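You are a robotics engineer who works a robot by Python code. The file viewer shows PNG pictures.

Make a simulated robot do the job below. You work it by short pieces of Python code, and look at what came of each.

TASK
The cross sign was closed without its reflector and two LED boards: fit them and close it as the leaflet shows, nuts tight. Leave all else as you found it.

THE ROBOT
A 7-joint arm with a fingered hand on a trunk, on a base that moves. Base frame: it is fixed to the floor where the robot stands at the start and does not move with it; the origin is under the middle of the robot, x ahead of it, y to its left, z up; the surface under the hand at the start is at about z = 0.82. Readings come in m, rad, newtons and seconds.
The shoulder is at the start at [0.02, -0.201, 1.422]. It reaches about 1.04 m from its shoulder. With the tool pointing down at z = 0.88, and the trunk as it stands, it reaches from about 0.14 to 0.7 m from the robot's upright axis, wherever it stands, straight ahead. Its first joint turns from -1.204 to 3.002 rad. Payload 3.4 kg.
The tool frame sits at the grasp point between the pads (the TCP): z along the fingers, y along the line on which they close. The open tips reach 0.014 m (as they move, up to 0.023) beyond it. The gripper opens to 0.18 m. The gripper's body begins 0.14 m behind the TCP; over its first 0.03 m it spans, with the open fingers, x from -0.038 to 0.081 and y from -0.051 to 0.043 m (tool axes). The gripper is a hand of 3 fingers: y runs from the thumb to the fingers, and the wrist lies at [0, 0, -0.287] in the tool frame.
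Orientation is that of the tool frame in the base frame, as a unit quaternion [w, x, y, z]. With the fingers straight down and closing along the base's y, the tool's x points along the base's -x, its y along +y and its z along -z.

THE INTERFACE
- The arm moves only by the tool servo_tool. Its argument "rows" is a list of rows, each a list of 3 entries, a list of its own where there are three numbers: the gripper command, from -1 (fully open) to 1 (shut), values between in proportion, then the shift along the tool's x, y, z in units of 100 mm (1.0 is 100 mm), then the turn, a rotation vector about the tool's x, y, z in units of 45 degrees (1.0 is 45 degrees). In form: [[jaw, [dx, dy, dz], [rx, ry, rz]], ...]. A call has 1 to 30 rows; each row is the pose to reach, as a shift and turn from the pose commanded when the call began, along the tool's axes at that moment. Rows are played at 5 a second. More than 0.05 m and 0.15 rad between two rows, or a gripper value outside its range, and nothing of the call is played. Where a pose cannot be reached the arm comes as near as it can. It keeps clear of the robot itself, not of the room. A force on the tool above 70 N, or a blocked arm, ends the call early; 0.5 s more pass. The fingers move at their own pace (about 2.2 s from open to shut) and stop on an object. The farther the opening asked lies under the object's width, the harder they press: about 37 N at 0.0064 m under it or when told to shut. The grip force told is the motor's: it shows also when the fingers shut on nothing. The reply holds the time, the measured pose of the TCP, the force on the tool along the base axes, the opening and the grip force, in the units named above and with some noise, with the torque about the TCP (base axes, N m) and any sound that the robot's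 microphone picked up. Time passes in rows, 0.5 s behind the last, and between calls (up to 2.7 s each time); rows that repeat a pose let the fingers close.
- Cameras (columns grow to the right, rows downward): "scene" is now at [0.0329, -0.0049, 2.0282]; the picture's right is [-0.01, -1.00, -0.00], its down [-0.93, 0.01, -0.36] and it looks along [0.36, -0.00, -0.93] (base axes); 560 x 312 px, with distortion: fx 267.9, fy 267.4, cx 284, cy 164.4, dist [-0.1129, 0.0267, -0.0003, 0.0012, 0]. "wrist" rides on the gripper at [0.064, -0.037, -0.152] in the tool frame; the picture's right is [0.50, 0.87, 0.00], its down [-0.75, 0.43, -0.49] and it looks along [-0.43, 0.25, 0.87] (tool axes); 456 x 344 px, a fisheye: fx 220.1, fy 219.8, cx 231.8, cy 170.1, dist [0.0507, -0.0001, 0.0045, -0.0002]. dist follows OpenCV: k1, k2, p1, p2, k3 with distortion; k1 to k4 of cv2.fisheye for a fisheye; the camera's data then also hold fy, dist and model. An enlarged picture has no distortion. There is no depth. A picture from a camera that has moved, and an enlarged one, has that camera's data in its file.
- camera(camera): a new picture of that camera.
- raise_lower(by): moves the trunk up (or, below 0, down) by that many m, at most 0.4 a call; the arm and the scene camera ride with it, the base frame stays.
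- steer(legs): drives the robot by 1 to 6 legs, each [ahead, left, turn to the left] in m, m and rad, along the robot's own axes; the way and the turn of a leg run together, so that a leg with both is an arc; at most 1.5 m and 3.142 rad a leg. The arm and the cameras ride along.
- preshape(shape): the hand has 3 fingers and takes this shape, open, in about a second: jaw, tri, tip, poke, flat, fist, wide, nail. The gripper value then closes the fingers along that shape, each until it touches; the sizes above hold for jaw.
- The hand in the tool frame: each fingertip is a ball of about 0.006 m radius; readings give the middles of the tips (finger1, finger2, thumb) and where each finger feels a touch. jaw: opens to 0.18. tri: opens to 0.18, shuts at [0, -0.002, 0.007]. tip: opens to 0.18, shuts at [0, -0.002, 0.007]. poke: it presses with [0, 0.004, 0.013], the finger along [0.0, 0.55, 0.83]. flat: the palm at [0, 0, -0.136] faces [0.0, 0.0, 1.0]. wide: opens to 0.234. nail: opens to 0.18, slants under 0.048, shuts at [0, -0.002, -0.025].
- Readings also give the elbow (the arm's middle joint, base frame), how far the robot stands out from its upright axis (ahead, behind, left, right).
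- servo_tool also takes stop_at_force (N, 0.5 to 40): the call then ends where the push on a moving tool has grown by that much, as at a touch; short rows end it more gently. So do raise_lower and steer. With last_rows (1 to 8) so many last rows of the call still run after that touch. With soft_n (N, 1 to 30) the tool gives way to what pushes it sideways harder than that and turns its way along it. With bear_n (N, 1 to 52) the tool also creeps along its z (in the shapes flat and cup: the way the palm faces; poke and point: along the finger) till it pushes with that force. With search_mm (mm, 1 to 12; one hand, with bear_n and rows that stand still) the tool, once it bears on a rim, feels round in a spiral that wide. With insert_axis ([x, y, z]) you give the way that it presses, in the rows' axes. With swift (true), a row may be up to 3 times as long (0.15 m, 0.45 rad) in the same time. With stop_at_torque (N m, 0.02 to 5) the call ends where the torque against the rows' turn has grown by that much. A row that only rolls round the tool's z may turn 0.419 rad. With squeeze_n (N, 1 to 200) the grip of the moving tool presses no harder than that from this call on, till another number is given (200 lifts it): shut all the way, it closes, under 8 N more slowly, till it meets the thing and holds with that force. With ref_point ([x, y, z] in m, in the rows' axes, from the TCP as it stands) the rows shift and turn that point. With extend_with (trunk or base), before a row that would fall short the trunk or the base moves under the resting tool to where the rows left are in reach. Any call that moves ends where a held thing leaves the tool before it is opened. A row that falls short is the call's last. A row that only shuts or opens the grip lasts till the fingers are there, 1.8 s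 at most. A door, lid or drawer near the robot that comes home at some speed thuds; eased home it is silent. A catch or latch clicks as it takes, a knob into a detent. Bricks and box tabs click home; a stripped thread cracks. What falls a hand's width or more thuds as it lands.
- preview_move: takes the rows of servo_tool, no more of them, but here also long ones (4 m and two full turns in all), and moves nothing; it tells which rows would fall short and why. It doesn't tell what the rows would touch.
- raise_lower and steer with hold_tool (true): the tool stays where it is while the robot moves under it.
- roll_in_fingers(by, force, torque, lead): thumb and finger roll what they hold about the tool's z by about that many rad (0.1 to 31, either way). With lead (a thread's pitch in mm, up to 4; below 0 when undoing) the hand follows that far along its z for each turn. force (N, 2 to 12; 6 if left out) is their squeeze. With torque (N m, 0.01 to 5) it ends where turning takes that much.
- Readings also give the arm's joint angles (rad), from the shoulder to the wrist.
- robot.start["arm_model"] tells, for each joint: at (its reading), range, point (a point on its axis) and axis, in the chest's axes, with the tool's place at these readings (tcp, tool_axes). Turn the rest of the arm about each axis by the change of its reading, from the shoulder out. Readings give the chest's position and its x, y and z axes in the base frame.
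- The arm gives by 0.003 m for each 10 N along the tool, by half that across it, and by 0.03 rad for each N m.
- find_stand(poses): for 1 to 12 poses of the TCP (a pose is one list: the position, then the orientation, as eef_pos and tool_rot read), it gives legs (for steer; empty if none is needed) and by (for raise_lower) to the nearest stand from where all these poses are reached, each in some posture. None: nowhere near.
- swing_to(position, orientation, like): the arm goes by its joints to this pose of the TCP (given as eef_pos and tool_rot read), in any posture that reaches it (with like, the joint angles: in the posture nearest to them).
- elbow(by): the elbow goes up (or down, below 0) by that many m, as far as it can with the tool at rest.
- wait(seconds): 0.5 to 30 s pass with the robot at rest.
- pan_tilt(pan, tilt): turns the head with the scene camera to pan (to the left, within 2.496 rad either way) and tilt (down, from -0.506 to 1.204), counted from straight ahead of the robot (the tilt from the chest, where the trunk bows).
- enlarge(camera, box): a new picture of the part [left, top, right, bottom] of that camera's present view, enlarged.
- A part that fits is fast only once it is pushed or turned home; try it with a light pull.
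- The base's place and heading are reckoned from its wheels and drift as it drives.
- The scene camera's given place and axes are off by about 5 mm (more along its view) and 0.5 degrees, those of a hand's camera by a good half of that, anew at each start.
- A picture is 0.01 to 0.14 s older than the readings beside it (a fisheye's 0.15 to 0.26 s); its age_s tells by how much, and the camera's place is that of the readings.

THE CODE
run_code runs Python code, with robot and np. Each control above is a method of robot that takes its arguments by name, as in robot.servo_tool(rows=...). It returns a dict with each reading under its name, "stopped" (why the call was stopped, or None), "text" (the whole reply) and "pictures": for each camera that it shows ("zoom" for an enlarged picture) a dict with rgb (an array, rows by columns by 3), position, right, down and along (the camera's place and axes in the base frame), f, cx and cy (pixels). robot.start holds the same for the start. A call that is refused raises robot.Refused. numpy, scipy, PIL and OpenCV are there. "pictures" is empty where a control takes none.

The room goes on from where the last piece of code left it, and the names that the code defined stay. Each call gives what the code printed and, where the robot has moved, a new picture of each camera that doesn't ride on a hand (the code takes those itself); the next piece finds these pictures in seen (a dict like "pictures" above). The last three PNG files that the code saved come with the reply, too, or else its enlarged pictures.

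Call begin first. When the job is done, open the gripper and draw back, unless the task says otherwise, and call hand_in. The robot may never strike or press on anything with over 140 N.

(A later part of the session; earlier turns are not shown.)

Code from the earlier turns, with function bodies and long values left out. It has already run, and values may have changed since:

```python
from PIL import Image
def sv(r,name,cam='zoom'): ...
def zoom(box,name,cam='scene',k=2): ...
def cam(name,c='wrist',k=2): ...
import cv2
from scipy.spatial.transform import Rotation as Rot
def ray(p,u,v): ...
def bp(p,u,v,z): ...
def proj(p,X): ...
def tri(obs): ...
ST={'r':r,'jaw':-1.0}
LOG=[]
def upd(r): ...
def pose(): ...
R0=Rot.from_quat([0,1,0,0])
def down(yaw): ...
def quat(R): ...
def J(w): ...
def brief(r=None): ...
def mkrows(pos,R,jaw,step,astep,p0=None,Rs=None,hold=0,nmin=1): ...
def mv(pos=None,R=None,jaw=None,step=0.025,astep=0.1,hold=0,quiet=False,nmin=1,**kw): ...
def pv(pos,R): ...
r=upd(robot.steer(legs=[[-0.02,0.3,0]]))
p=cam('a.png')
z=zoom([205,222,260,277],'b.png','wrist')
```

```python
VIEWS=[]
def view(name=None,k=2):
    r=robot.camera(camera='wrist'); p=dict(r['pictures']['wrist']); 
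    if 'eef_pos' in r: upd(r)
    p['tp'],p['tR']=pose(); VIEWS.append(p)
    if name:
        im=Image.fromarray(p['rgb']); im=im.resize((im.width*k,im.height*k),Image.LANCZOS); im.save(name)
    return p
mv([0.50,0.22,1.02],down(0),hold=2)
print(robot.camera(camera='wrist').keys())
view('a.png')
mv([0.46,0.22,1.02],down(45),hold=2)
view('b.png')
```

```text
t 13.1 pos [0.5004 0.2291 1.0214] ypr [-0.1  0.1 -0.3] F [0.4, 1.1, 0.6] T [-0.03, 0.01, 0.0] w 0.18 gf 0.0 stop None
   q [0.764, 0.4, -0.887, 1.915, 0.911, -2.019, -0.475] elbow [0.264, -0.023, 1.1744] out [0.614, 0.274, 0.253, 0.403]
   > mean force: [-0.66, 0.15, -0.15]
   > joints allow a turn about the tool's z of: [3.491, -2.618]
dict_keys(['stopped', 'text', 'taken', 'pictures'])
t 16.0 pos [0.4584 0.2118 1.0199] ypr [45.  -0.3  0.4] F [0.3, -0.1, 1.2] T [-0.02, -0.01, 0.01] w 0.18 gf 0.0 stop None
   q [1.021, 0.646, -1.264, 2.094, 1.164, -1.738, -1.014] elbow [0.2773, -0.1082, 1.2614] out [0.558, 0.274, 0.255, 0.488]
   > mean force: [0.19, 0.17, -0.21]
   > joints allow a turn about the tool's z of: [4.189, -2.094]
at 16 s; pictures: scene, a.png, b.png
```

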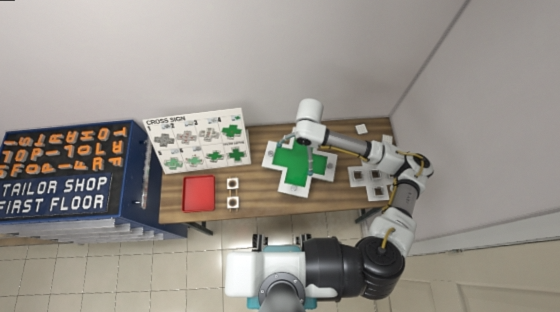

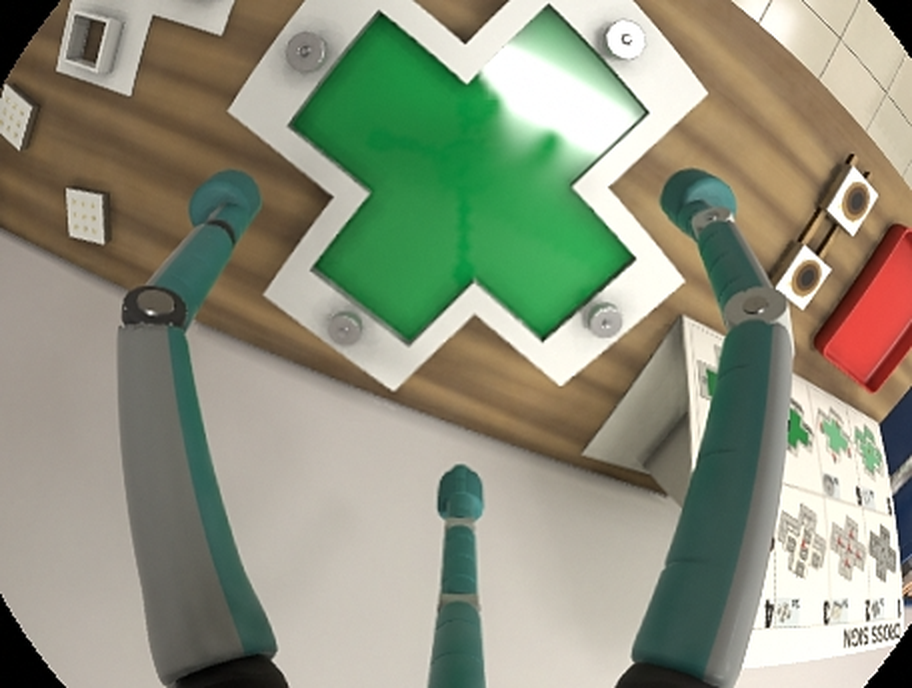

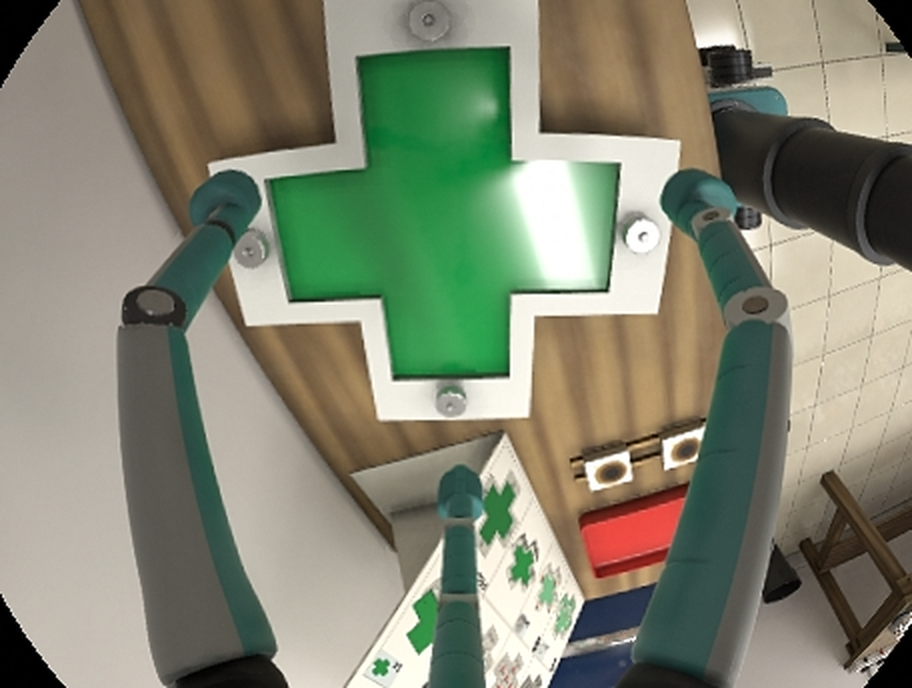

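```python
def go(pos=None,R=None,tol=0.0007,quiet=False,it=2,**kw):
    p0,Rs=pose()
    pos=p0 if pos is None else np.array(pos,float); R=Rs if R is None else R
    r=mv(pos,R,hold=1,quiet=True,**kw)
    for i in range(it):
        if r['stopped']: break
        p1,R1=pose()
        if np.linalg.norm(p1-pos)<tol and (R1*R.inv()).magnitude()<0.004: break
        if np.linalg.norm(p1-pos)>0.02: print('far off'); break
        r=mv(pos,R,hold=1,quiet=True)
    if not quiet: brief(r)
    return r
r=upd(robot.steer(legs=[[-0.01,0.12,0]],hold_tool=True)); brief(); print(r['robot x, y, heading'])
VIEWS=[]
go([0.48,0.22,1.0],down(45)); view('a.png')
go([0.48,0.22,1.0],down(-45)); view('b.png')
go([0.48,0.22,1.0],down(-130)); view('c.png')
```

```text
t 19.6 pos [0.4583 0.213  1.0198] ypr [44.9 -0.3  0.4] F [0.3, -0.2, 0.6] T [0.01, 0.02, -0.03] w 0.18 gf 0.1 stop None
   q [0.99, 0.897, -1.197, 2.112, 1.213, -1.662, -1.229] elbow [0.2153, -0.0614, 1.2891] out [0.568, 0.27, 0.263, 0.567]
[-0.0317, 0.4208, -0.001]
t 22.6 pos [0.4807 0.2194 0.999 ] ypr [44.9  0.  -0.5] F [0.5, 0.5, 0.3] T [0.03, -0.02, 0.01] w 0.18 gf 0.1 stop None
   q [0.988, 0.834, -1.222, 2.009, 1.176, -1.648, -1.265] elbow [0.228, -0.0428, 1.2748] out [0.59, 0.27, 0.263, 0.549]
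   > joints allow a turn about the tool's z of: [4.363, -1.745]
t 27.3 pos [0.4799 0.2209 1.0008] ypr [-45.2  -0.2  -0.1] F [0.8, 0.0, 0.6] T [0.02, -0.02, -0.01] w 0.18 gf 0.1 stop None
   q [0.841, 0.78, -1.031, 2.007, 1.103, -1.756, 0.258] elbow [0.2181, -0.0306, 1.2389] out [0.613, 0.27, 0.263, 0.538]
   > joints allow a turn about the tool's z of: [2.793, -3.316]
t 31.8 pos [0.4792 0.2191 1.0024] ypr [-130.4   -0.2   -0.4] F [-0.3, -0.1, 0.0] T [-0.01, -0.04, 0.0] w 0.18 gf 0.0 stop None
   q [0.796, 0.756, -0.972, 2.009, 1.07, -1.803, 1.73] elbow [0.2141, -0.0227, 1.2287] out [0.61, 0.27, 0.263, 0.532]
   > joints allow a turn about the tool's z of: [1.396, -4.887]
at 32 s; pictures: scene, a.png, b.png, c.png
```

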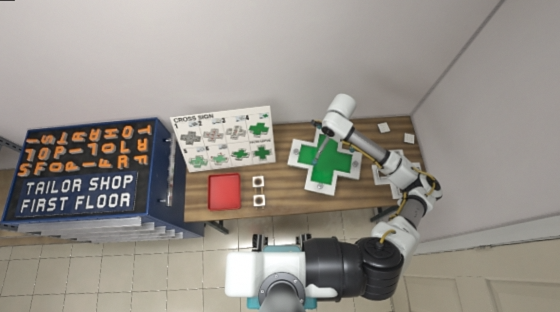

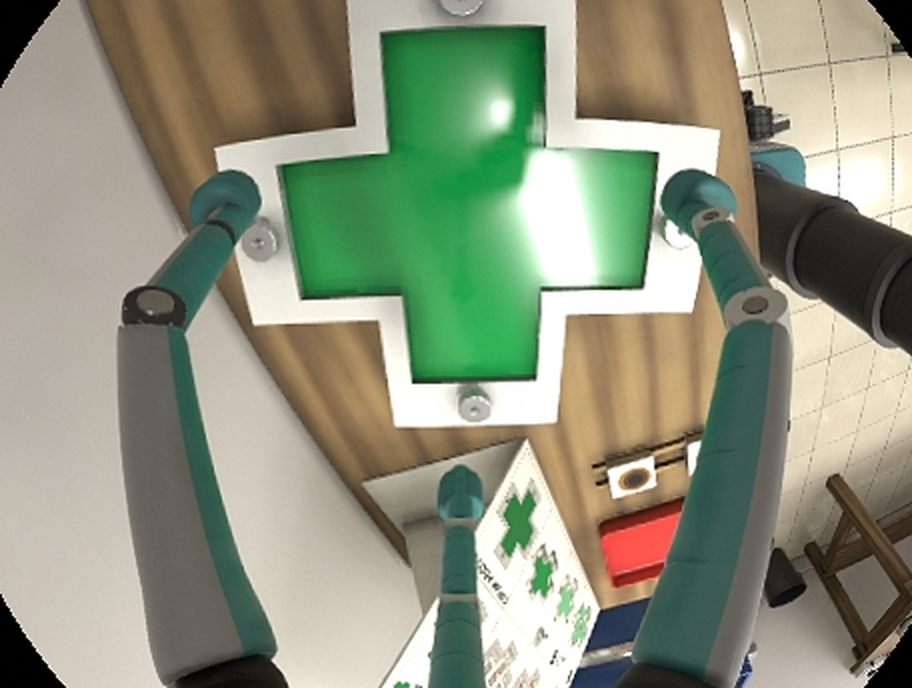

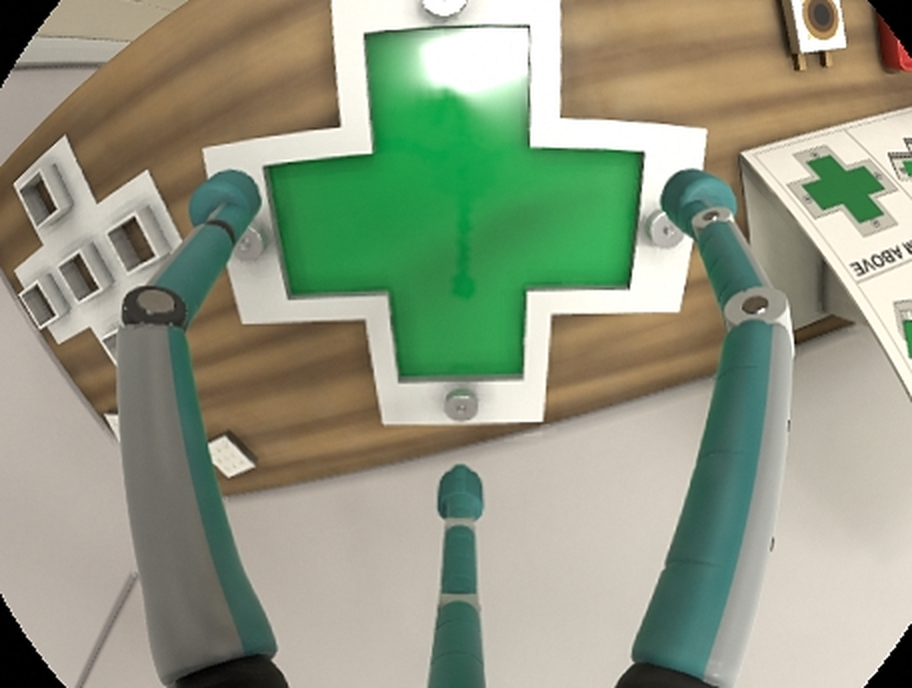

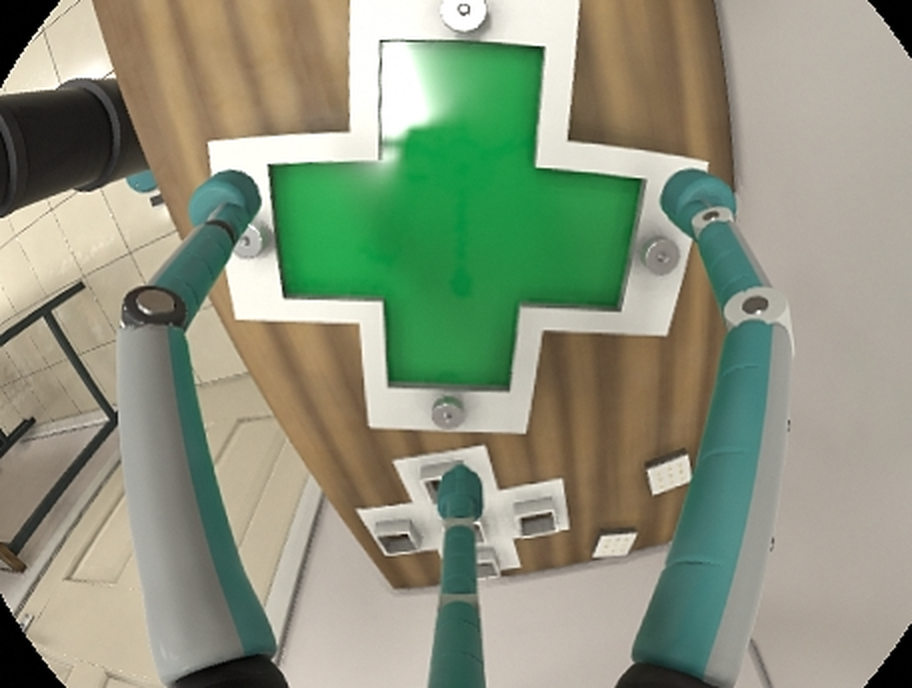

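```python
go([0.53,0.17,0.93],down(-90),quiet=True); view()
go([0.43,0.18,0.93],down(-10),quiet=True); view()
go([0.45,0.28,0.94],down(80),quiet=True); view()
go([0.48,0.22,1.0],down(130),quiet=True); view()
go([0.52,0.22,0.98],Rot.from_euler('y',-20,degrees=True)*down(20),quiet=True); view()
go([0.47,0.25,0.98],Rot.from_euler('x',20,degrees=True)*down(0)); view()
from scipy.optimize import least_squares
from scipy.ndimage import map_coordinates, gaussian_filter
import pickle
def cross_poly(h,L): return np.array([(L,-h),(L,h),(h,h),(h,L),(-h,L),(-h,h),(-L,h),(-L,-h),(-h,-h),(-h,-L),(h,-L),(h,-h)],float)
def place(P,x,y,th,z):
    c,s=np.cos(th),np.sin(th); return np.c_[x+c*P[:,0]-s*P[:,1],y+s*P[:,0]+c*P[:,1],np.full(len(P),z)]
obs=[[(216,148),(255,324),(393,427),(557,423),(694,311),(719,130)],[(203,148),(243,323),(384,424),(544,422),(682,310),(707,129)],[(208,142),(237,319),(369,429),(526,433),(667,335),(708,163)]]
for v,o in zip(VIEWS,obs): print(np.array([bp(v,(a-.5)/2,(b-.5)/2,0.868)[:2] for a,b in o]).round(4).tolist())
im=np.vstack([np.hstack([v['rgb'] for v in VIEWS[3:6]]),np.hstack([v['rgb'] for v in VIEWS[6:9]])]); Image.fromarray(im).save('a.png')
```

```text
t 56.9 pos [0.471  0.2508 0.9801] ypr [ 0.  -0.1 20. ] F [-0.1, 0.3, 0.2] T [0.0, 0.0, 0.02] w 0.18 gf 0.0 stop None
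   q [0.869, 0.956, -1.131, 2.002, 1.36, -1.309, -0.646] elbow [0.1837, -0.0777, 1.276] out [0.594, 0.27, 0.263, 0.585]
   > joints allow a turn about the tool's z of: [3.665, -2.269]
[[0.6254, 0.1151], [0.655, 0.2462], [0.5826, 0.3681], [0.4471, 0.4004], [0.324, 0.3235], [0.2951, 0.1908]]
[[0.3743, 0.0655], [0.506, 0.0347], [0.6277, 0.1102], [0.6612, 0.2422], [0.5842, 0.3662], [0.4524, 0.3957]]
[[0.3216, 0.3157], [0.2919, 0.1832], [0.366, 0.0589], [0.4996, 0.0296], [0.6227, 0.1062], [0.6533, 0.238]]
at 57 s; pictures: scene, a.png
```

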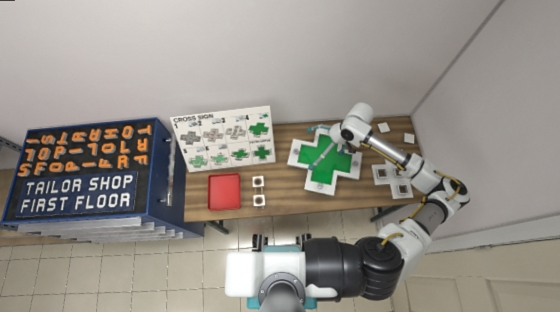

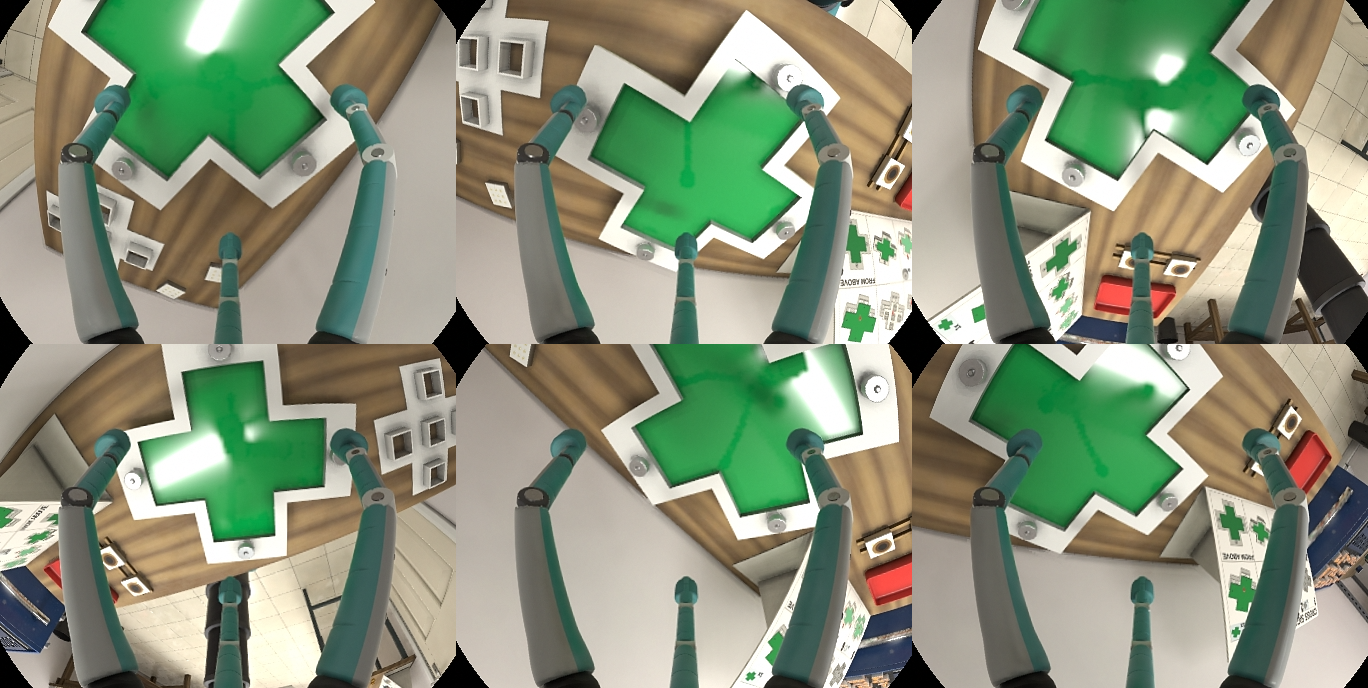

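```python
CAL=np.zeros(6)
def cc(p,cal=None):
    cal=CAL if cal is None else cal
    M=np.stack([p['right'],p['down'],p['along']],1)
    U,_,Vt=np.linalg.svd(M); M=U@Vt
    q=dict(p); q['position']=p['position']+M@cal[:3]; M2=M@Rot.from_rotvec(cal[3:6]).as_matrix()
    q['right'],q['down'],q['along']=M2.T; return q
fm=np.zeros((344,456),np.uint8)
for poly in ([(185,165),(265,165),(265,230),(195,320),(225,520),(285,688),(150,688),(110,400),(115,285),(185,220)],[(655,165),(740,165),(745,240),(798,300),(795,450),(750,688),(620,688),(690,480),(720,310),(690,245),(655,225)],[(432,460),(490,460),(490,688),(425,688)]):
    cv2.fillPoly(fm,[(np.array(poly)/2).astype(np.int32)],1)
FM=cv2.dilate(fm,np.ones((7,7),np.uint8))
def seg_samples(P,n=12,closed=True,trim=0.12):
    idx=[];m=len(P)
    for i in range(m if closed else m-1):
        for t in np.linspace(trim,1-trim,n): idx.append((i,(i+1)%m,t))
    return np.array(idx)
def pts_of(P,S): 
    i=S[:,0].astype(int);j=S[:,1].astype(int);t=S[:,2:3]; return P[i]*(1-t)+P[j]*t,(P[j]-P[i])
def find_edges(p,img,X,T,rng=4,sign=0,thr=6,mask=None,N3=None):
    # normal = image direction of N3 (outward); sign: +1 brighter outward, -1 darker outward
    uv=proj(p,X); t=proj(p,X+T/np.linalg.norm(T,axis=1)[:,None]*1e-3)-uv; t/=np.linalg.norm(t,axis=1)[:,None]
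    n=np.c_[t[:,1],-t[:,0]]
    if N3 is not None:
        o=proj(p,X+N3*1e-3)-uv; n*=np.sign((o*n).sum(1))[:,None]
    s=np.arange(-rng-1,rng+1.01,0.25)
    prof=0
    for dt in(-1,0,1):
        Q=uv[:,None]+n[:,None]*s[None,:,None]+dt*t[:,None]
        prof=prof+map_coordinates(img,[Q[...,1],Q[...,0]],order=1,mode='nearest')/3
    g=np.gradient(gaussian_filter(prof,(0,2.5)),0.25,axis=1)
    g=np.abs(g) if sign==0 else g*sign
    k=g[:,4:-4].argmax(1)+4; ar=np.arange(len(k)); a,b,c=g[ar,k-1],g[ar,k],g[ar,k+1]
    off=s[k]+0.25*np.clip((a-c)/(2*(a-2*b+c)-1e-9),-1,1)
    H,W=img.shape
    ok=(b>thr)&(uv[:,0]>rng+2)&(uv[:,0]<W-rng-3)&(uv[:,1]>rng+2)&(uv[:,1]<H-rng-3)&(k>4)&(k<len(s)-5)&(((X-p['position'])@p['along'])>0.02)
    e=uv+n*off[:,None]
    if mask is not None: ok&=mask[np.clip(e[:,1].astype(int),0,H-1),np.clip(e[:,0].astype(int),0,W-1)]==0
    return e,n,ok
def outn(T): 
    N=np.c_[T[:,1],-T[:,0],0*T[:,0]]; return N/np.linalg.norm(N,axis=1)[:,None]
SS=seg_samples(np.zeros(12))
def model(x): return place(cross_poly(x[4],x[5]),*x[:4])
x=np.r_[0.476,0.215,np.radians(-13),0.872,0.067,0.168,np.zeros(6)]
for rng in(7,4,2,2):
    D=[]
    for v in VIEWS:
        p=cc(v,x[6:]); X,T=pts_of(model(x),SS); N=outn(T)
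        e,n,ok=find_edges(p,v['rgb'][...,2].astype(float),X,T,rng,-1,12,FM,N)
        ok&=((X-p['position'])*N).sum(1)>-0.005
        D.append((v,e,n,ok))
    def res(x,split=False):
        X,T=pts_of(model(x),SS); o=[((proj(cc(v,x[6:]),X[ok])-e[ok])*n[ok]).sum(1) for v,e,n,ok in D]
        return o if split else np.concatenate(o+[x[6:9]/0.003*0.5,x[9:12]/0.005*0.5])
    s=least_squares(res,x,loss='soft_l1',f_scale=0.4,x_scale=1e-3); x=s.x
    print(x,[ (len(o),np.std(o).round(2)) for o in res(x,True)])
```

```text
[ 0.4749  0.2155 -0.2299  0.8731  0.0668  0.1662  0.0031 -0.0056 -0.0001 -0.0081 -0.0056 -0.0017] [(104, np.float64(0.63)), (105, np.float64(0.59)), (83, np.float64(0.65)), (69, np.float64(0.36)), (61, np.float64(1.06)), (71, np.float64(0.81)), (84, np.float64(0.43)), (84, np.float64(0.29)), (86, np.float64(0.38))]
[ 0.4749  0.2156 -0.2306  0.8732  0.0666  0.166   0.0032 -0.0055 -0.     -0.0075 -0.0062 -0.001 ] [(83, np.float64(0.49)), (83, np.float64(0.66)), (86, np.float64(0.59)), (72, np.float64(0.47)), (61, np.float64(0.39)), (72, np.float64(0.8)), (87, np.float64(0.4)), (85, np.float64(0.3)), (88, np.float64(0.35))]
[ 0.4748  0.2156 -0.2301  0.873   0.0667  0.1661  0.0027 -0.0058 -0.0001 -0.0082 -0.0045 -0.0012] [(84, np.float64(0.47)), (83, np.float64(0.66)), (88, np.float64(0.55)), (72, np.float64(0.44)), (60, np.float64(0.45)), (65, np.float64(0.63)), (88, np.float64(0.44)), (85, np.float64(0.27)), (88, np.float64(0.37))]
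[ 0.4748  0.2156 -0.2301  0.873   0.0667  0.1661  0.0027 -0.0058 -0.0001 -0.0082 -0.0045 -0.0012] [(84, np.float64(0.47)), (83, np.float64(0.66)), (88, np.float64(0.55)), (72, np.float64(0.44)), (60, np.float64(0.45)), (65, np.float64(0.63)), (88, np.float64(0.44)), (85, np.float64(0.27)), (88, np.float64(0.37))]
at 57 s; pictures: none, as the robot has not moved
```

```python
go([0.48,0.22,0.97],down(45))
for i in range(5):
    r=upd(robot.wait(seconds=0.5)); c=robot.camera(camera='wrist'); p=c['pictures']['wrist']
    print(r['clock'],r['eef_pos'],r['tool_rot'],r['joint angles'],p['position'],p['along'],p['right'],c['taken'] if i==0 else '')
    p0,R=pose(); print('   ',R.inv().apply(p['position']-p0))
```

```text
t 60.2 pos [0.4804 0.2203 0.9696] ypr [44.9 -0.1  0.3] F [-0.2, 0.4, -0.2] T [0.01, 0.02, 0.01] w 0.18 gf 0.1 stop None
   q [1.012, 0.848, -1.332, 1.984, 1.159, -1.538, -1.262] elbow [0.2251, -0.0468, 1.2828] out [0.589, 0.27, 0.263, 0.55]
   > joints allow a turn about the tool's z of: [4.538, -1.745]
60.7 [0.4803, 0.2207, 0.9695] [0.003, -0.382, 0.924, 0.002] [1.012, 0.848, -1.33, 1.984, 1.159, -1.538, -1.262] [0.4594 0.1466 1.1217] [ 0.1313  0.4833 -0.8656] [-0.9659  0.259  -0.0019] 
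    [ 0.066  -0.0375 -0.1527]
61.2 [0.4803, 0.2206, 0.9695] [0.002, -0.382, 0.924, 0.002] [1.012, 0.848, -1.33, 1.984, 1.159, -1.538, -1.262] [0.4594 0.1466 1.1216] [ 0.1311  0.4832 -0.8657] [-0.9659  0.2589 -0.0018] 
    [ 0.0663 -0.0373 -0.1525]
61.7 [0.4804, 0.2206, 0.9695] [0.002, -0.382, 0.924, 0.002] [1.012, 0.848, -1.33, 1.984, 1.159, -1.538, -1.262] [0.4595 0.1466 1.1217] [ 0.1311  0.4833 -0.8657] [-0.9659  0.2589 -0.0018] 
    [ 0.0663 -0.0373 -0.1526]
62.2 [0.4804, 0.2206, 0.9695] [0.002, -0.382, 0.924, 0.002] [1.012, 0.848, -1.33, 1.984, 1.159, -1.538, -1.262] [0.4595 0.1466 1.1217] [ 0.1311  0.4833 -0.8657] [-0.9659  0.2589 -0.0018] 
    [ 0.0663 -0.0373 -0.1526]
62.7 [0.4804, 0.2206, 0.9695] [0.002, -0.382, 0.924, 0.002] [1.012, 0.848, -1.33, 1.984, 1.159, -1.538, -1.262] [0.4595 0.1466 1.1217] [ 0.1311  0.4832 -0.8657] [-0.9659  0.2589 -0.0018] 
    [ 0.0663 -0.0373 -0.1526]
at 63 s; pictures: scene
```

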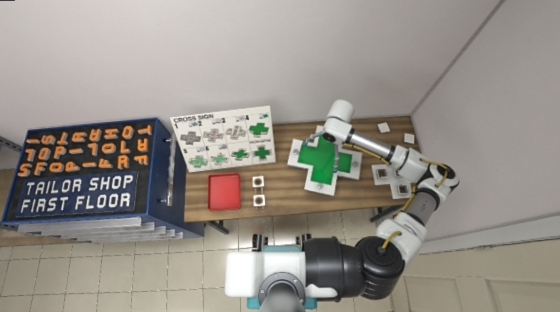

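```python
view()
for v in VIEWS:
    R=v['tR']; d=v['position']-v['tp']
    M=np.stack([v['right'],v['down'],v['along']],1)
    print((R*R0.inv()).as_euler('zyx',degrees=True).round(0),R.inv().apply(d),R.inv().apply(v['along']),R.inv().apply(v['right']), d-R.apply([0.064,-0.037,-0.152]))
```

```text
[45.  0. -1.] [ 0.0643 -0.0363 -0.1535] [-0.4273  0.2475  0.8696] [ 0.4995  0.8662 -0.001 ] [-0.0007  0.0002  0.0015]
[-45.  -0.  -0.] [ 0.0619 -0.0358 -0.1522] [-0.4248  0.2462  0.8712] [ 0.5003  0.8659 -0.0007] [ 0.0023 -0.0006  0.0002]
[-130.   -0.   -0.] [ 0.064  -0.0364 -0.1521] [-0.4275  0.2447  0.8703] [0.4973 0.8675 0.0004] [ 0.0005 -0.0003  0.0001]
[-90.   0.  -0.] [ 0.0624 -0.0346 -0.152 ] [-0.427   0.2445  0.8705] [0.4998 0.8661 0.0019] [ 0.0024 -0.0015 -0.    ]
[-10.   0.   0.] [ 0.0635 -0.0374 -0.1518] [-0.4269  0.2462  0.8702] [0.5008 0.8656 0.0009] [ 0.0005 -0.0005 -0.0002]
[80. -0.  0.] [ 0.0652 -0.0381 -0.1532] [-0.4283  0.2459  0.8696] [0.5002 0.8659 0.0015] [ 0.0009 -0.0014  0.0012]
[130.  -0.  -0.] [ 0.0648 -0.0373 -0.1523] [-0.4259  0.248   0.8701] [ 0.5011  0.8655 -0.0014] [ 0.0008 -0.0004  0.0003]
[ 20. -20.  -0.] [ 0.0644 -0.0377 -0.1523] [-0.4273  0.2474  0.8696] [ 0.4996  0.8663 -0.0009] [-0.0002 -0.0008  0.0002]
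[ 0. -0. 20.] [ 0.0632 -0.0372 -0.1532] [-0.4239  0.2448  0.8721] [0.5006 0.8657 0.0003] [ 0.0008 -0.0006  0.0011]
[45. -0.  0.] [ 0.0663 -0.0373 -0.1526] [-0.4295  0.2477  0.8685] [0.5011 0.8654 0.0011] [-0.0014 -0.0018  0.0006]
at 63 s; pictures: none, as the robot has not moved
```

```python
Mn=np.array([[0.5,0.8660,0],[-0.754,0.4353,-0.4917],[-0.4262,0.2461,0.8706]]).T
U,_,Vt=np.linalg.svd(Mn);Mn=U@Vt; Cn=np.array([0.064,-0.037,-0.152])
def fromtool(v):
    q=dict(v); q['position']=v['tp']+v['tR'].apply(Cn); q['right'],q['down'],q['along']=(v['tR'].as_matrix()@Mn).T; return q
def fitall(VV,x):
    for rng in(4,2,2):
        D=[]
        for v in VV:
            p=cc(v,x[6:]); X,T=pts_of(model(x),SS); N=outn(T)
            e,n,ok=find_edges(p,v['rgb'][...,2].astype(float),X,T,rng,-1,12,FM,N)
            ok&=((X-p['position'])*N).sum(1)>-0.005
            D.append((v,e,n,ok))
        def res(x,split=False):
            X,T=pts_of(model(x),SS); o=[((proj(cc(v,x[6:]),X[ok])-e[ok])*n[ok]).sum(1) for v,e,n,ok in D]
            return o if split else np.concatenate(o+[x[6:9]/0.003*0.5,x[9:12]/0.005*0.5])
        s=least_squares(res,x,loss='soft_l1',f_scale=0.4,x_scale=1e-3); x=s.x
    print(x,[float(np.sqrt(np.mean(o**2)).round(2)) for o in res(x,True)]); return x,D
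xa,Da=fitall(VIEWS,x); xb,Db=fitall([fromtool(v) for v in VIEWS],x)
# per-view PnP
for (v,e,n,ok) in Da:
    X,T=pts_of(model(xa),SS)
    f=lambda c:((proj(cc(v,c),X[ok])-e[ok])*n[ok]).sum(1)
    s=least_squares(f,xa[6:],loss='soft_l1',f_scale=0.3,x_scale=1e-3); q=cc(v,s.x); R=v['tR']
    print(s.x,np.std(f(s.x)).round(2),R.inv().apply(q['position']-v['tp']),R.inv().apply(q['along']))
```

```text
[ 0.4748  0.2155 -0.2296  0.8731  0.0668  0.1663  0.0029 -0.0056 -0.0004 -0.0083 -0.0049 -0.0016] [0.53, 0.7, 0.6, 0.72, 0.55, 0.62, 0.46, 0.31, 0.4, 0.56]
[ 0.4747  0.2162 -0.229   0.8748  0.0667  0.166   0.0042 -0.0032 -0.0013 -0.0053 -0.0073 -0.0024] [1.01, 0.69, 0.6, 0.31, 0.65, 0.41, 0.23, 0.51, 0.45, 0.46]
[ 0.0021 -0.0031  0.0005 -0.0032 -0.0046  0.0001] 0.11 [ 0.0675 -0.0357 -0.1515] [-0.432   0.2449  0.868 ]
[ 0.0004 -0.0044 -0.0009 -0.004   0.0004 -0.0038] 0.13 [ 0.0658 -0.0377 -0.1508] [-0.4277  0.2483  0.8692]
[ 0.0026 -0.0041  0.0003 -0.0023 -0.0008 -0.0004] 0.13 [ 0.0683 -0.0359 -0.1498] [-0.4296  0.2449  0.8692]
[ 0.0019 -0.0051 -0.0007 -0.0018 -0.0037  0.001 ] 0.08 [ 0.0675 -0.0353 -0.1501] [-0.4303  0.2421  0.8696]
[ 0.0045 -0.0038 -0.0002 -0.0004 -0.0111 -0.004 ] 0.13 [ 0.0687 -0.0352 -0.1501] [-0.4328  0.2367  0.8699]
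[ 0.0036 -0.001   0.001   0.0083 -0.0035  0.003 ] 0.05 [ 0.0674 -0.0352 -0.1518] [-0.4237  0.2392  0.8736]
[ 0.0033 -0.0029 -0.0002 -0.0015 -0.0047  0.0011] 0.1 [ 0.0688 -0.0358 -0.1511] [-0.4293  0.2445  0.8694]
[ 0.0033 -0.0044 -0.0006 -0.005  -0.0057 -0.0062] 0.11 [ 0.0696 -0.0369 -0.1506] [-0.4339  0.2446  0.8671]
[ 0.0031 -0.0046 -0.0012 -0.0058 -0.0069  0.0009] 0.11 [ 0.0687 -0.0367 -0.152 ] [-0.4317  0.2413  0.8691]
[ 0.003  -0.0018  0.0013  0.0009 -0.0055 -0.0003] 0.12 [ 0.0686 -0.0352 -0.1506] [-0.4316  0.2426  0.8688]
at 63 s; pictures: none, as the robot has not moved
```

```python
CAL=xa[6:].copy()
SIGN=dict(x=xa[0],y=xa[1],th=xa[2],z=0.8735,h=0.0667,L=0.1662)
Cs=[];Rs_=[]
for (v,e,n,ok) in Da:
    X,T=pts_of(model(xa),SS)
    f=lambda c:((proj(cc(v,c),X[ok])-e[ok])*n[ok]).sum(1)
    s=least_squares(f,xa[6:],loss='soft_l1',f_scale=0.3,x_scale=1e-3); q=cc(v,s.x); R=v['tR']
    Cs.append(R.inv().apply(q['position']-v['tp'])); Rs_.append(R.inv().as_matrix()@np.stack([q['right'],q['down'],q['along']],1))
CT=np.mean(Cs,0); MT=Rot.from_matrix(np.array(Rs_)).mean().as_matrix(); print(CT,MT.T)
def toolcam(p):
    q=dict(p); q['position']=CT.copy(); q['right'],q['down'],q['along']=MT.T; return q
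def worldcam(p,tp=None,tR=None):
    if tp is None: tp,tR=(p['tp'],p['tR']) if 'tp' in p else pose()
    q=dict(p); q['position']=tp+tR.apply(CT); q['right'],q['down'],q['along']=(tR.as_matrix()@MT).T; return q
def wz(box):
    p=dict(robot.enlarge(camera='wrist',box=[float(b) for b in box])['pictures']['zoom']); p['tp'],p['tR']=pose(); return p
FISH={k:VIEWS[0][k] for k in('f','fy','cx','cy','dist','model')}
def wz_at(Xt,half=28):
    u,v=proj(toolcam(FISH),Xt)[0]; u=np.clip(u,half,456-half); v=np.clip(v,half,344-half); return wz([u-half,v-half,u+half,v+half])
def draw(p,curves=(),pts=(),k=2,name=None,col=(255,0,0)):
    im=cv2.resize(p['rgb'],None,fx=k,fy=k,interpolation=cv2.INTER_CUBIC).copy()
    for c in curves:
        cl=col
        if isinstance(c,tuple): c,cl=c
        c=np.array(c); cc_=np.vstack([np.linspace(c[i],c[i+1],8) for i in range(len(c)-1)])
        uv=(proj(p,cc_)+0.5)*k-0.5; cv2.polylines(im,[(np.clip(uv,-5000,5000)*16).astype(np.int32)],False,cl,1,cv2.LINE_AA,4)
    for X in pts:
        u,v=(proj(p,X)[0]+0.5)*k-0.5; cv2.drawMarker(im,(int(round(u)),int(round(v))),(255,255,0),cv2.MARKER_CROSS,12,1)
    if name: Image.fromarray(im).save(name)
    return im
def circ(c,r,n=(0,0,1),m=36):
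    n=np.array(n,float);n/=np.linalg.norm(n);a=np.cross(n,[1,0.1,0]);a/=np.linalg.norm(a);b=np.cross(n,a);t=np.linspace(0,2*np.pi,m+1)
    return np.array(c)+r*(np.cos(t)[:,None]*a+np.sin(t)[:,None]*b)
def closed(P): return np.vstack([P,P[:1]])
def tipsview(name='a.png'):
    ims=[]
    for t in ST['r']['fingertips']:
        z=toolcam(wz_at(t)); ims.append(draw(z,[circ(t,0.0065,np.array(t)-CT)],[t],k=1))
    Image.fromarray(np.hstack(ims)).save(name)
tipsview()
r=upd(robot.preshape(shape='tip')); mv(jaw=J(0.036),hold=10); print(ST['r']['fingertips']); tipsview('b.png'); view('c.png')
```

```text
[ 0.0681 -0.036  -0.1509] [[ 0.4987  0.8668  0.0046]
 [-0.7524  0.4356 -0.4941]
 [-0.4303  0.2429  0.8694]]
t 68.0 pos [0.4804 0.2206 0.9695] ypr [44.9 -0.1  0.3] F [-0.3, 0.8, 0.6] T [0.01, -0.01, 0.02] w 0.0357 gf 0.0 stop None
   q [1.012, 0.848, -1.33, 1.984, 1.159, -1.538, -1.262] elbow [0.2251, -0.0468, 1.2828] out [0.57, 0.27, 0.263, 0.55]
   > mean force: [-0.03, 0.07, 0.02]
   > joints allow a turn about the tool's z of: [4.538, -1.745]
[[0.0205, 0.013, 0.0068], [-0.0204, 0.0123, 0.0066], [-0.0002, -0.0245, 0.0067]]
at 68 s; pictures: scene, a.png, b.png, c.png
```

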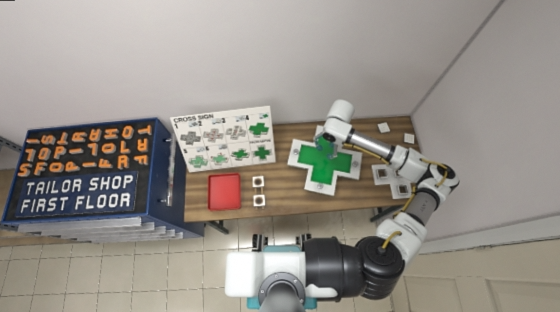

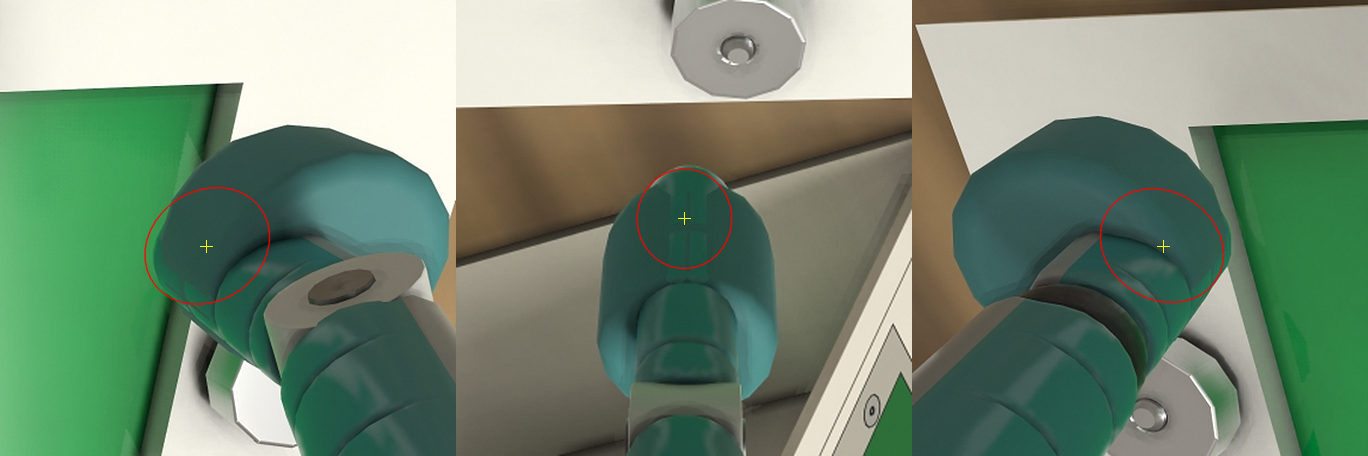

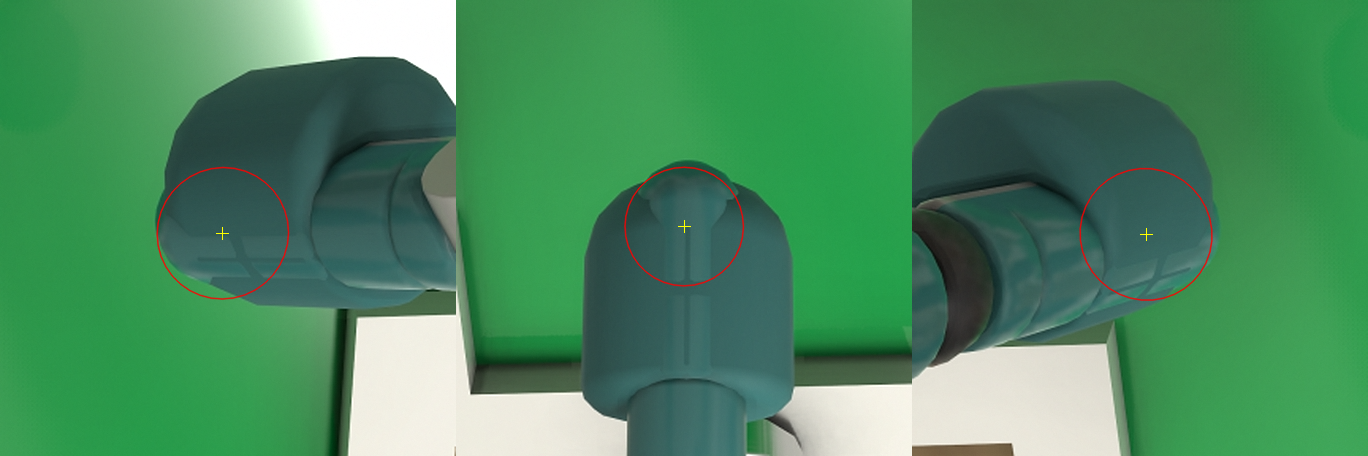

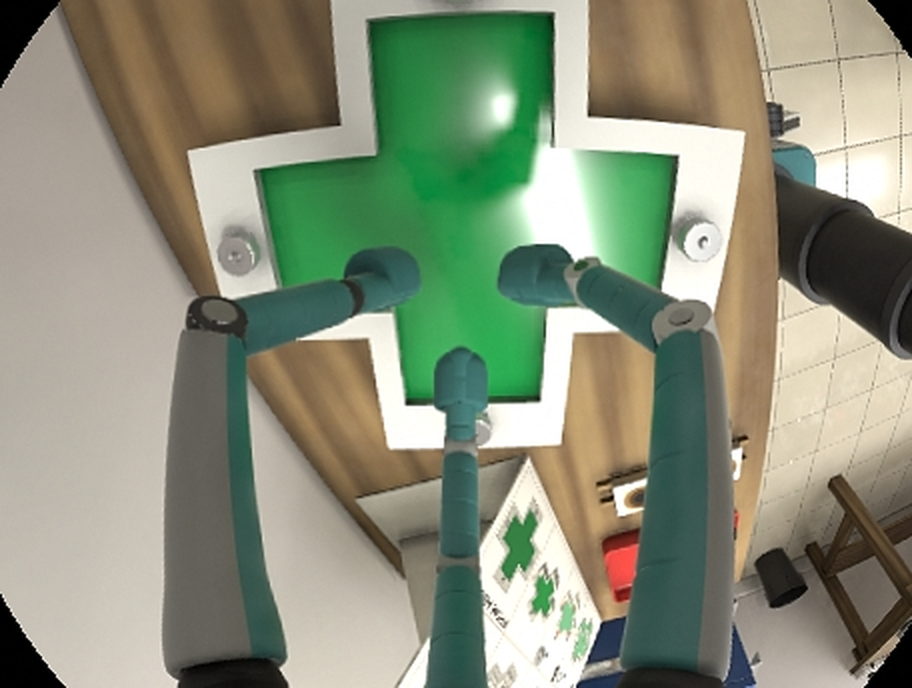

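```python
def SP(a,b,z=0.0,S=None):
    S=S or SIGN; c,s=np.cos(S['th']),np.sin(S['th']); return np.array([S['x']+c*a-s*b,S['y']+s*a+c*b,S['z']+z])
def toS(X,S=None):
    S=S or SIGN; c,s=np.cos(S['th']),np.sin(S['th']); d=np.array(X)-[S['x'],S['y'],S['z']]; return np.array([c*d[0]+s*d[1],-s*d[0]+c*d[1],d[2]])
go([0.34,0.46,0.96],down(-60),quiet=True)
go([0.33,0.47,0.91],Rot.from_rotvec(np.radians(20)*np.array([-0.85,-0.5,0]))*down(-89),jaw=J(0.07))
v=view('a.png')
def wz_w(X,half=28):
    tp,tR=pose(); return worldcam(wz_at(tR.inv().apply(np.array(X)-tp),half))
zA=wz_w(SP(-0.1662,0.0667,-0.015),40); draw(zA,name='b.png')
zB=wz_w(SP(-0.0667,0.1662,-0.015),40); draw(zB,name='c.png')
```

```text
t 77.2 pos [0.3301 0.4689 0.9091] ypr [-90.8  -9.6 -17.2] F [0.6, 0.2, 0.1] T [0.0, -0.01, 0.02] w 0.0695 gf 0.0 stop None
   q [1.107, 0.147, -1.892, 2.004, 0.944, -1.785, 1.955] elbow [0.329, 0.1951, 1.2392] out [0.446, 0.27, 0.263, 0.304]
   > joints allow a turn about the tool's z of: [1.222, -5.236]
at 77 s; pictures: scene, a.png, b.png, c.png
```

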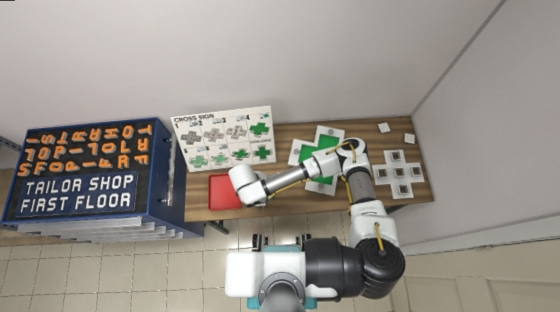

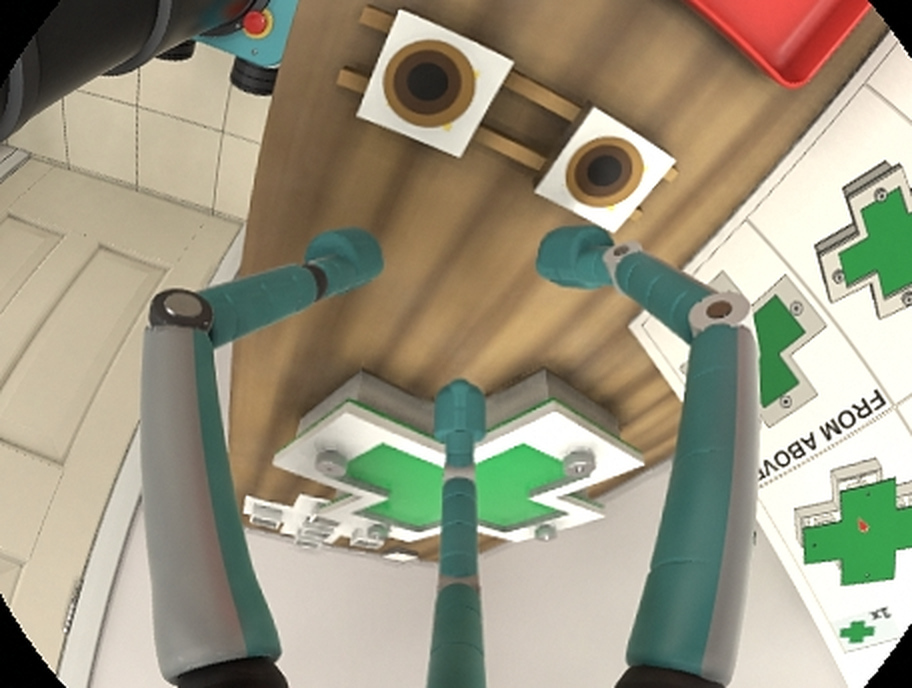

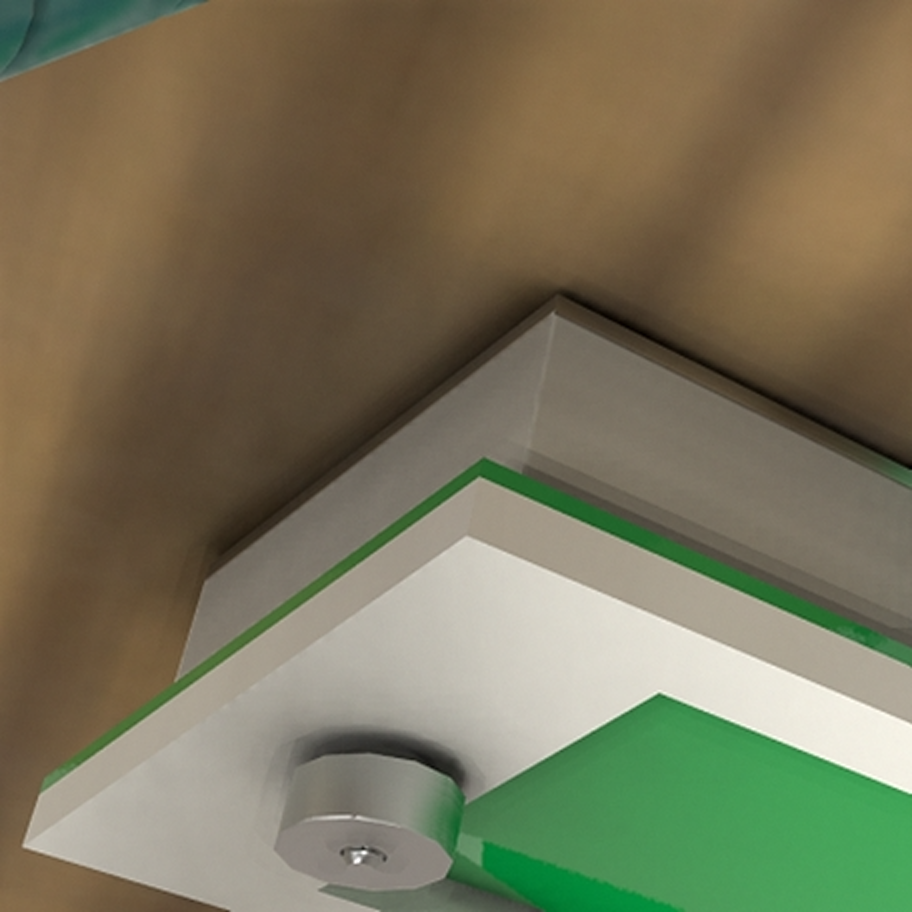

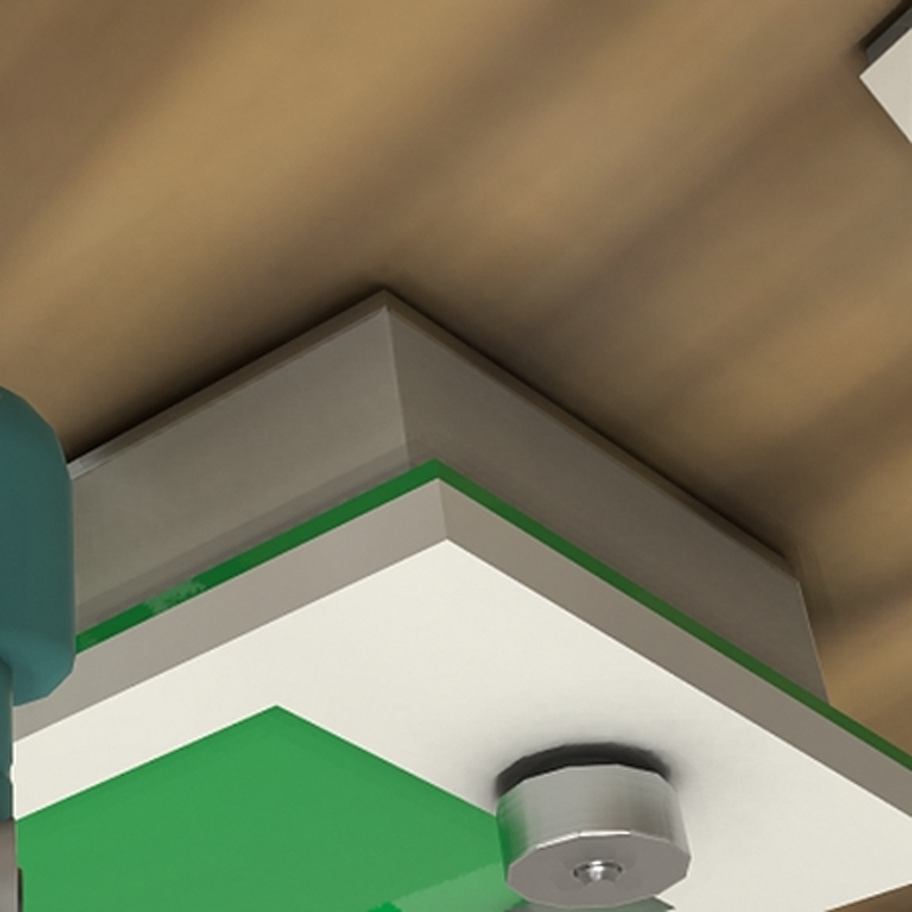

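```python
def px(u,v,k=2): return (u+0.5)/k-0.5,(v+0.5)/k-0.5
def onvert(p,u,v,xy):
    d=ray(p,u,v);o=p['position'];t=((np.array(xy[:2])-o[:2])@d[:2])/(d[:2]@d[:2]);return o+t*d
for z,pts in((zA,[(469,536),(479,477),(484,458),(558,294),(360,856),(354,818),(366,753)]),(zB,[(448,539),(438,479),(435,459),(384,290),(597,872),(590,832),(585,765)])):
    T=bp(z,*px(*pts[0]),SIGN['z']); print('top',toS(T))
    print(toS(onvert(z,*px(*pts[1]),T)),toS(onvert(z,*px(*pts[2]),T)))
    for zt in(0.816,0.82,0.824): print(' housing foot',zt,toS(bp(z,*px(*pts[3]),zt)))
    B=bp(z,*px(*pts[6]),SIGN['z']); Tn=onvert(z,*px(*pts[5]),B); print('nut foot',toS(B),toS(Tn), toS(bp(z,*px(*pts[4]),Tn[2])))
```

```text
top [-0.1656  0.0667  0.    ]
[-0.166   0.0665 -0.0088] [-0.1659  0.0665 -0.0118]
 housing foot 0.816 [-0.1504  0.0474 -0.0575]
 housing foot 0.82 [-0.1529  0.0523 -0.0535]
 housing foot 0.824 [-0.1554  0.0572 -0.0495]
nut foot [-0.1433  0.0021  0.    ] [-0.1429  0.0023  0.0102] [-0.1354 -0.009   0.0102]
top [-0.0667  0.1664  0.    ]
[-0.0667  0.1663 -0.0087] [-0.0667  0.1663 -0.0117]
 housing foot 0.816 [-0.0482  0.1499 -0.0575]
 housing foot 0.82 [-0.0526  0.1529 -0.0535]
 housing foot 0.824 [-0.0571  0.1558 -0.0495]
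nut foot [-0.0034  0.1426  0.    ] [-0.0039  0.1418  0.01  ] [0.008  0.1347 0.01  ]
at 77 s; pictures: none, as the robot has not moved
```

```python
def fingermask(p=None):
    # mask by colour is done by caller; geometric mask from the tips
    m=np.zeros((344,456),np.uint8); tc=toolcam(FISH)
    for t,(b1,b2) in zip(ST['r']['fingertips'],[((345,158),(340,344)),((230,285),(230,344)),((105,158),(112,344))]):
        t=np.array(t); uv=proj(tc,t)[0]; w=np.hypot(*t[:2]); s=(w-0.024)/0.072
        kn=np.array(b1,float)+np.array([np.sign(b1[0]-230)*30*s,-5*s if b1[0]!=230 else 15*s])
        cv2.circle(m,tuple(uv.astype(int)),30,1,-1); cv2.line(m,tuple(uv.astype(int)),tuple(kn.astype(int)),1,36); cv2.line(m,tuple(kn.astype(int)),b2,1,76 if b1[0]!=230 else 40)
    return m
def bezel_poly(S=None): 
    S=S or SIGN; return place(cross_poly(S['h'],S['L']),S['x'],S['y'],S['th'],S['z'])
def locate(v,P=None,ch=2,rngs=(5,2,2),verbose=True,thr=12):
    # PnP on polygon P; returns the true tool pose in the work frame
    P=bezel_poly() if P is None else P
    w=worldcam(v); c=np.zeros(6); m=fingermask(); X,T=pts_of(P,seg_samples(P,16)); N=outn(T)
    img=v['rgb'][...,ch].astype(float) if isinstance(ch,int) else ch(v['rgb'].astype(float))
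    for rng in rngs:
        p=cc(w,c); e,n,ok=find_edges(p,img,X,T,rng,-1,thr,m,N); ok&=((X-p['position'])*N).sum(1)>0.0
        f=lambda c:np.r_[((proj(cc(w,c),X[ok])-e[ok])*n[ok]).sum(1),c[:3]/0.002*0.15,c[3:]/0.004*0.5]
        c=least_squares(f,c,loss='soft_l1',f_scale=0.2,x_scale=1e-3).x
    q=cc(w,c); tR=Rot.from_matrix(np.stack([q['right'],q['down'],q['along']],1)@MT.T); tp=q['position']-tR.apply(CT)
    if verbose: print('locate n',ok.sum(),'med res',np.median(np.abs(f(c)[:-6])).round(2),'true-read',(tp-v['tp'])*1000,'rot',np.degrees((tR*v['tR'].inv()).as_rotvec()).round(2))
    return tp,tR
go([0.36,0.42,0.96],down(-60),quiet=True)
NUTS=dict(F=(1,0),L=(0,1),N=(-1,0),R=(0,-1))
ZZ={k:[] for k in NUTS}
def shootnuts(keys):
    robot.wait(seconds=0.5); v=view(); tp,tR=locate(v)
    for k in keys:
        X=SP(*(0.14*np.array(NUTS[k])),0.014); z=wz_at(tR.inv().apply(X-tp),24); ZZ[k].append(worldcam(z,tp,tR))
go([0.46,0.23,0.96],down(-45),quiet=True); shootnuts('FLNR')
go([0.47,0.21,0.96],down(135),quiet=True); shootnuts('FLNR')
rows_=[]
for i in range(2):
    rows_.append(np.hstack([draw(ZZ[k][i],[circ(SP(*(0.14*np.array(NUTS[k])),0.014),0.012)],[SP(*(0.14*np.array(NUTS[k])),0.014)],k=1) for k in 'FLNR']))
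Image.fromarray(np.vstack(rows_)).save('a.png')
```

```text
locate n 93 med res 0.07 true-read [ 1.0292 -1.7009  0.2753] rot [ 0.05 -0.05  0.01]
locate n 90 med res 0.1 true-read [-0.9616 -0.9151  0.3466] rot [-0.11 -0.03  0.01]
at 94 s; pictures: scene, a.png
```

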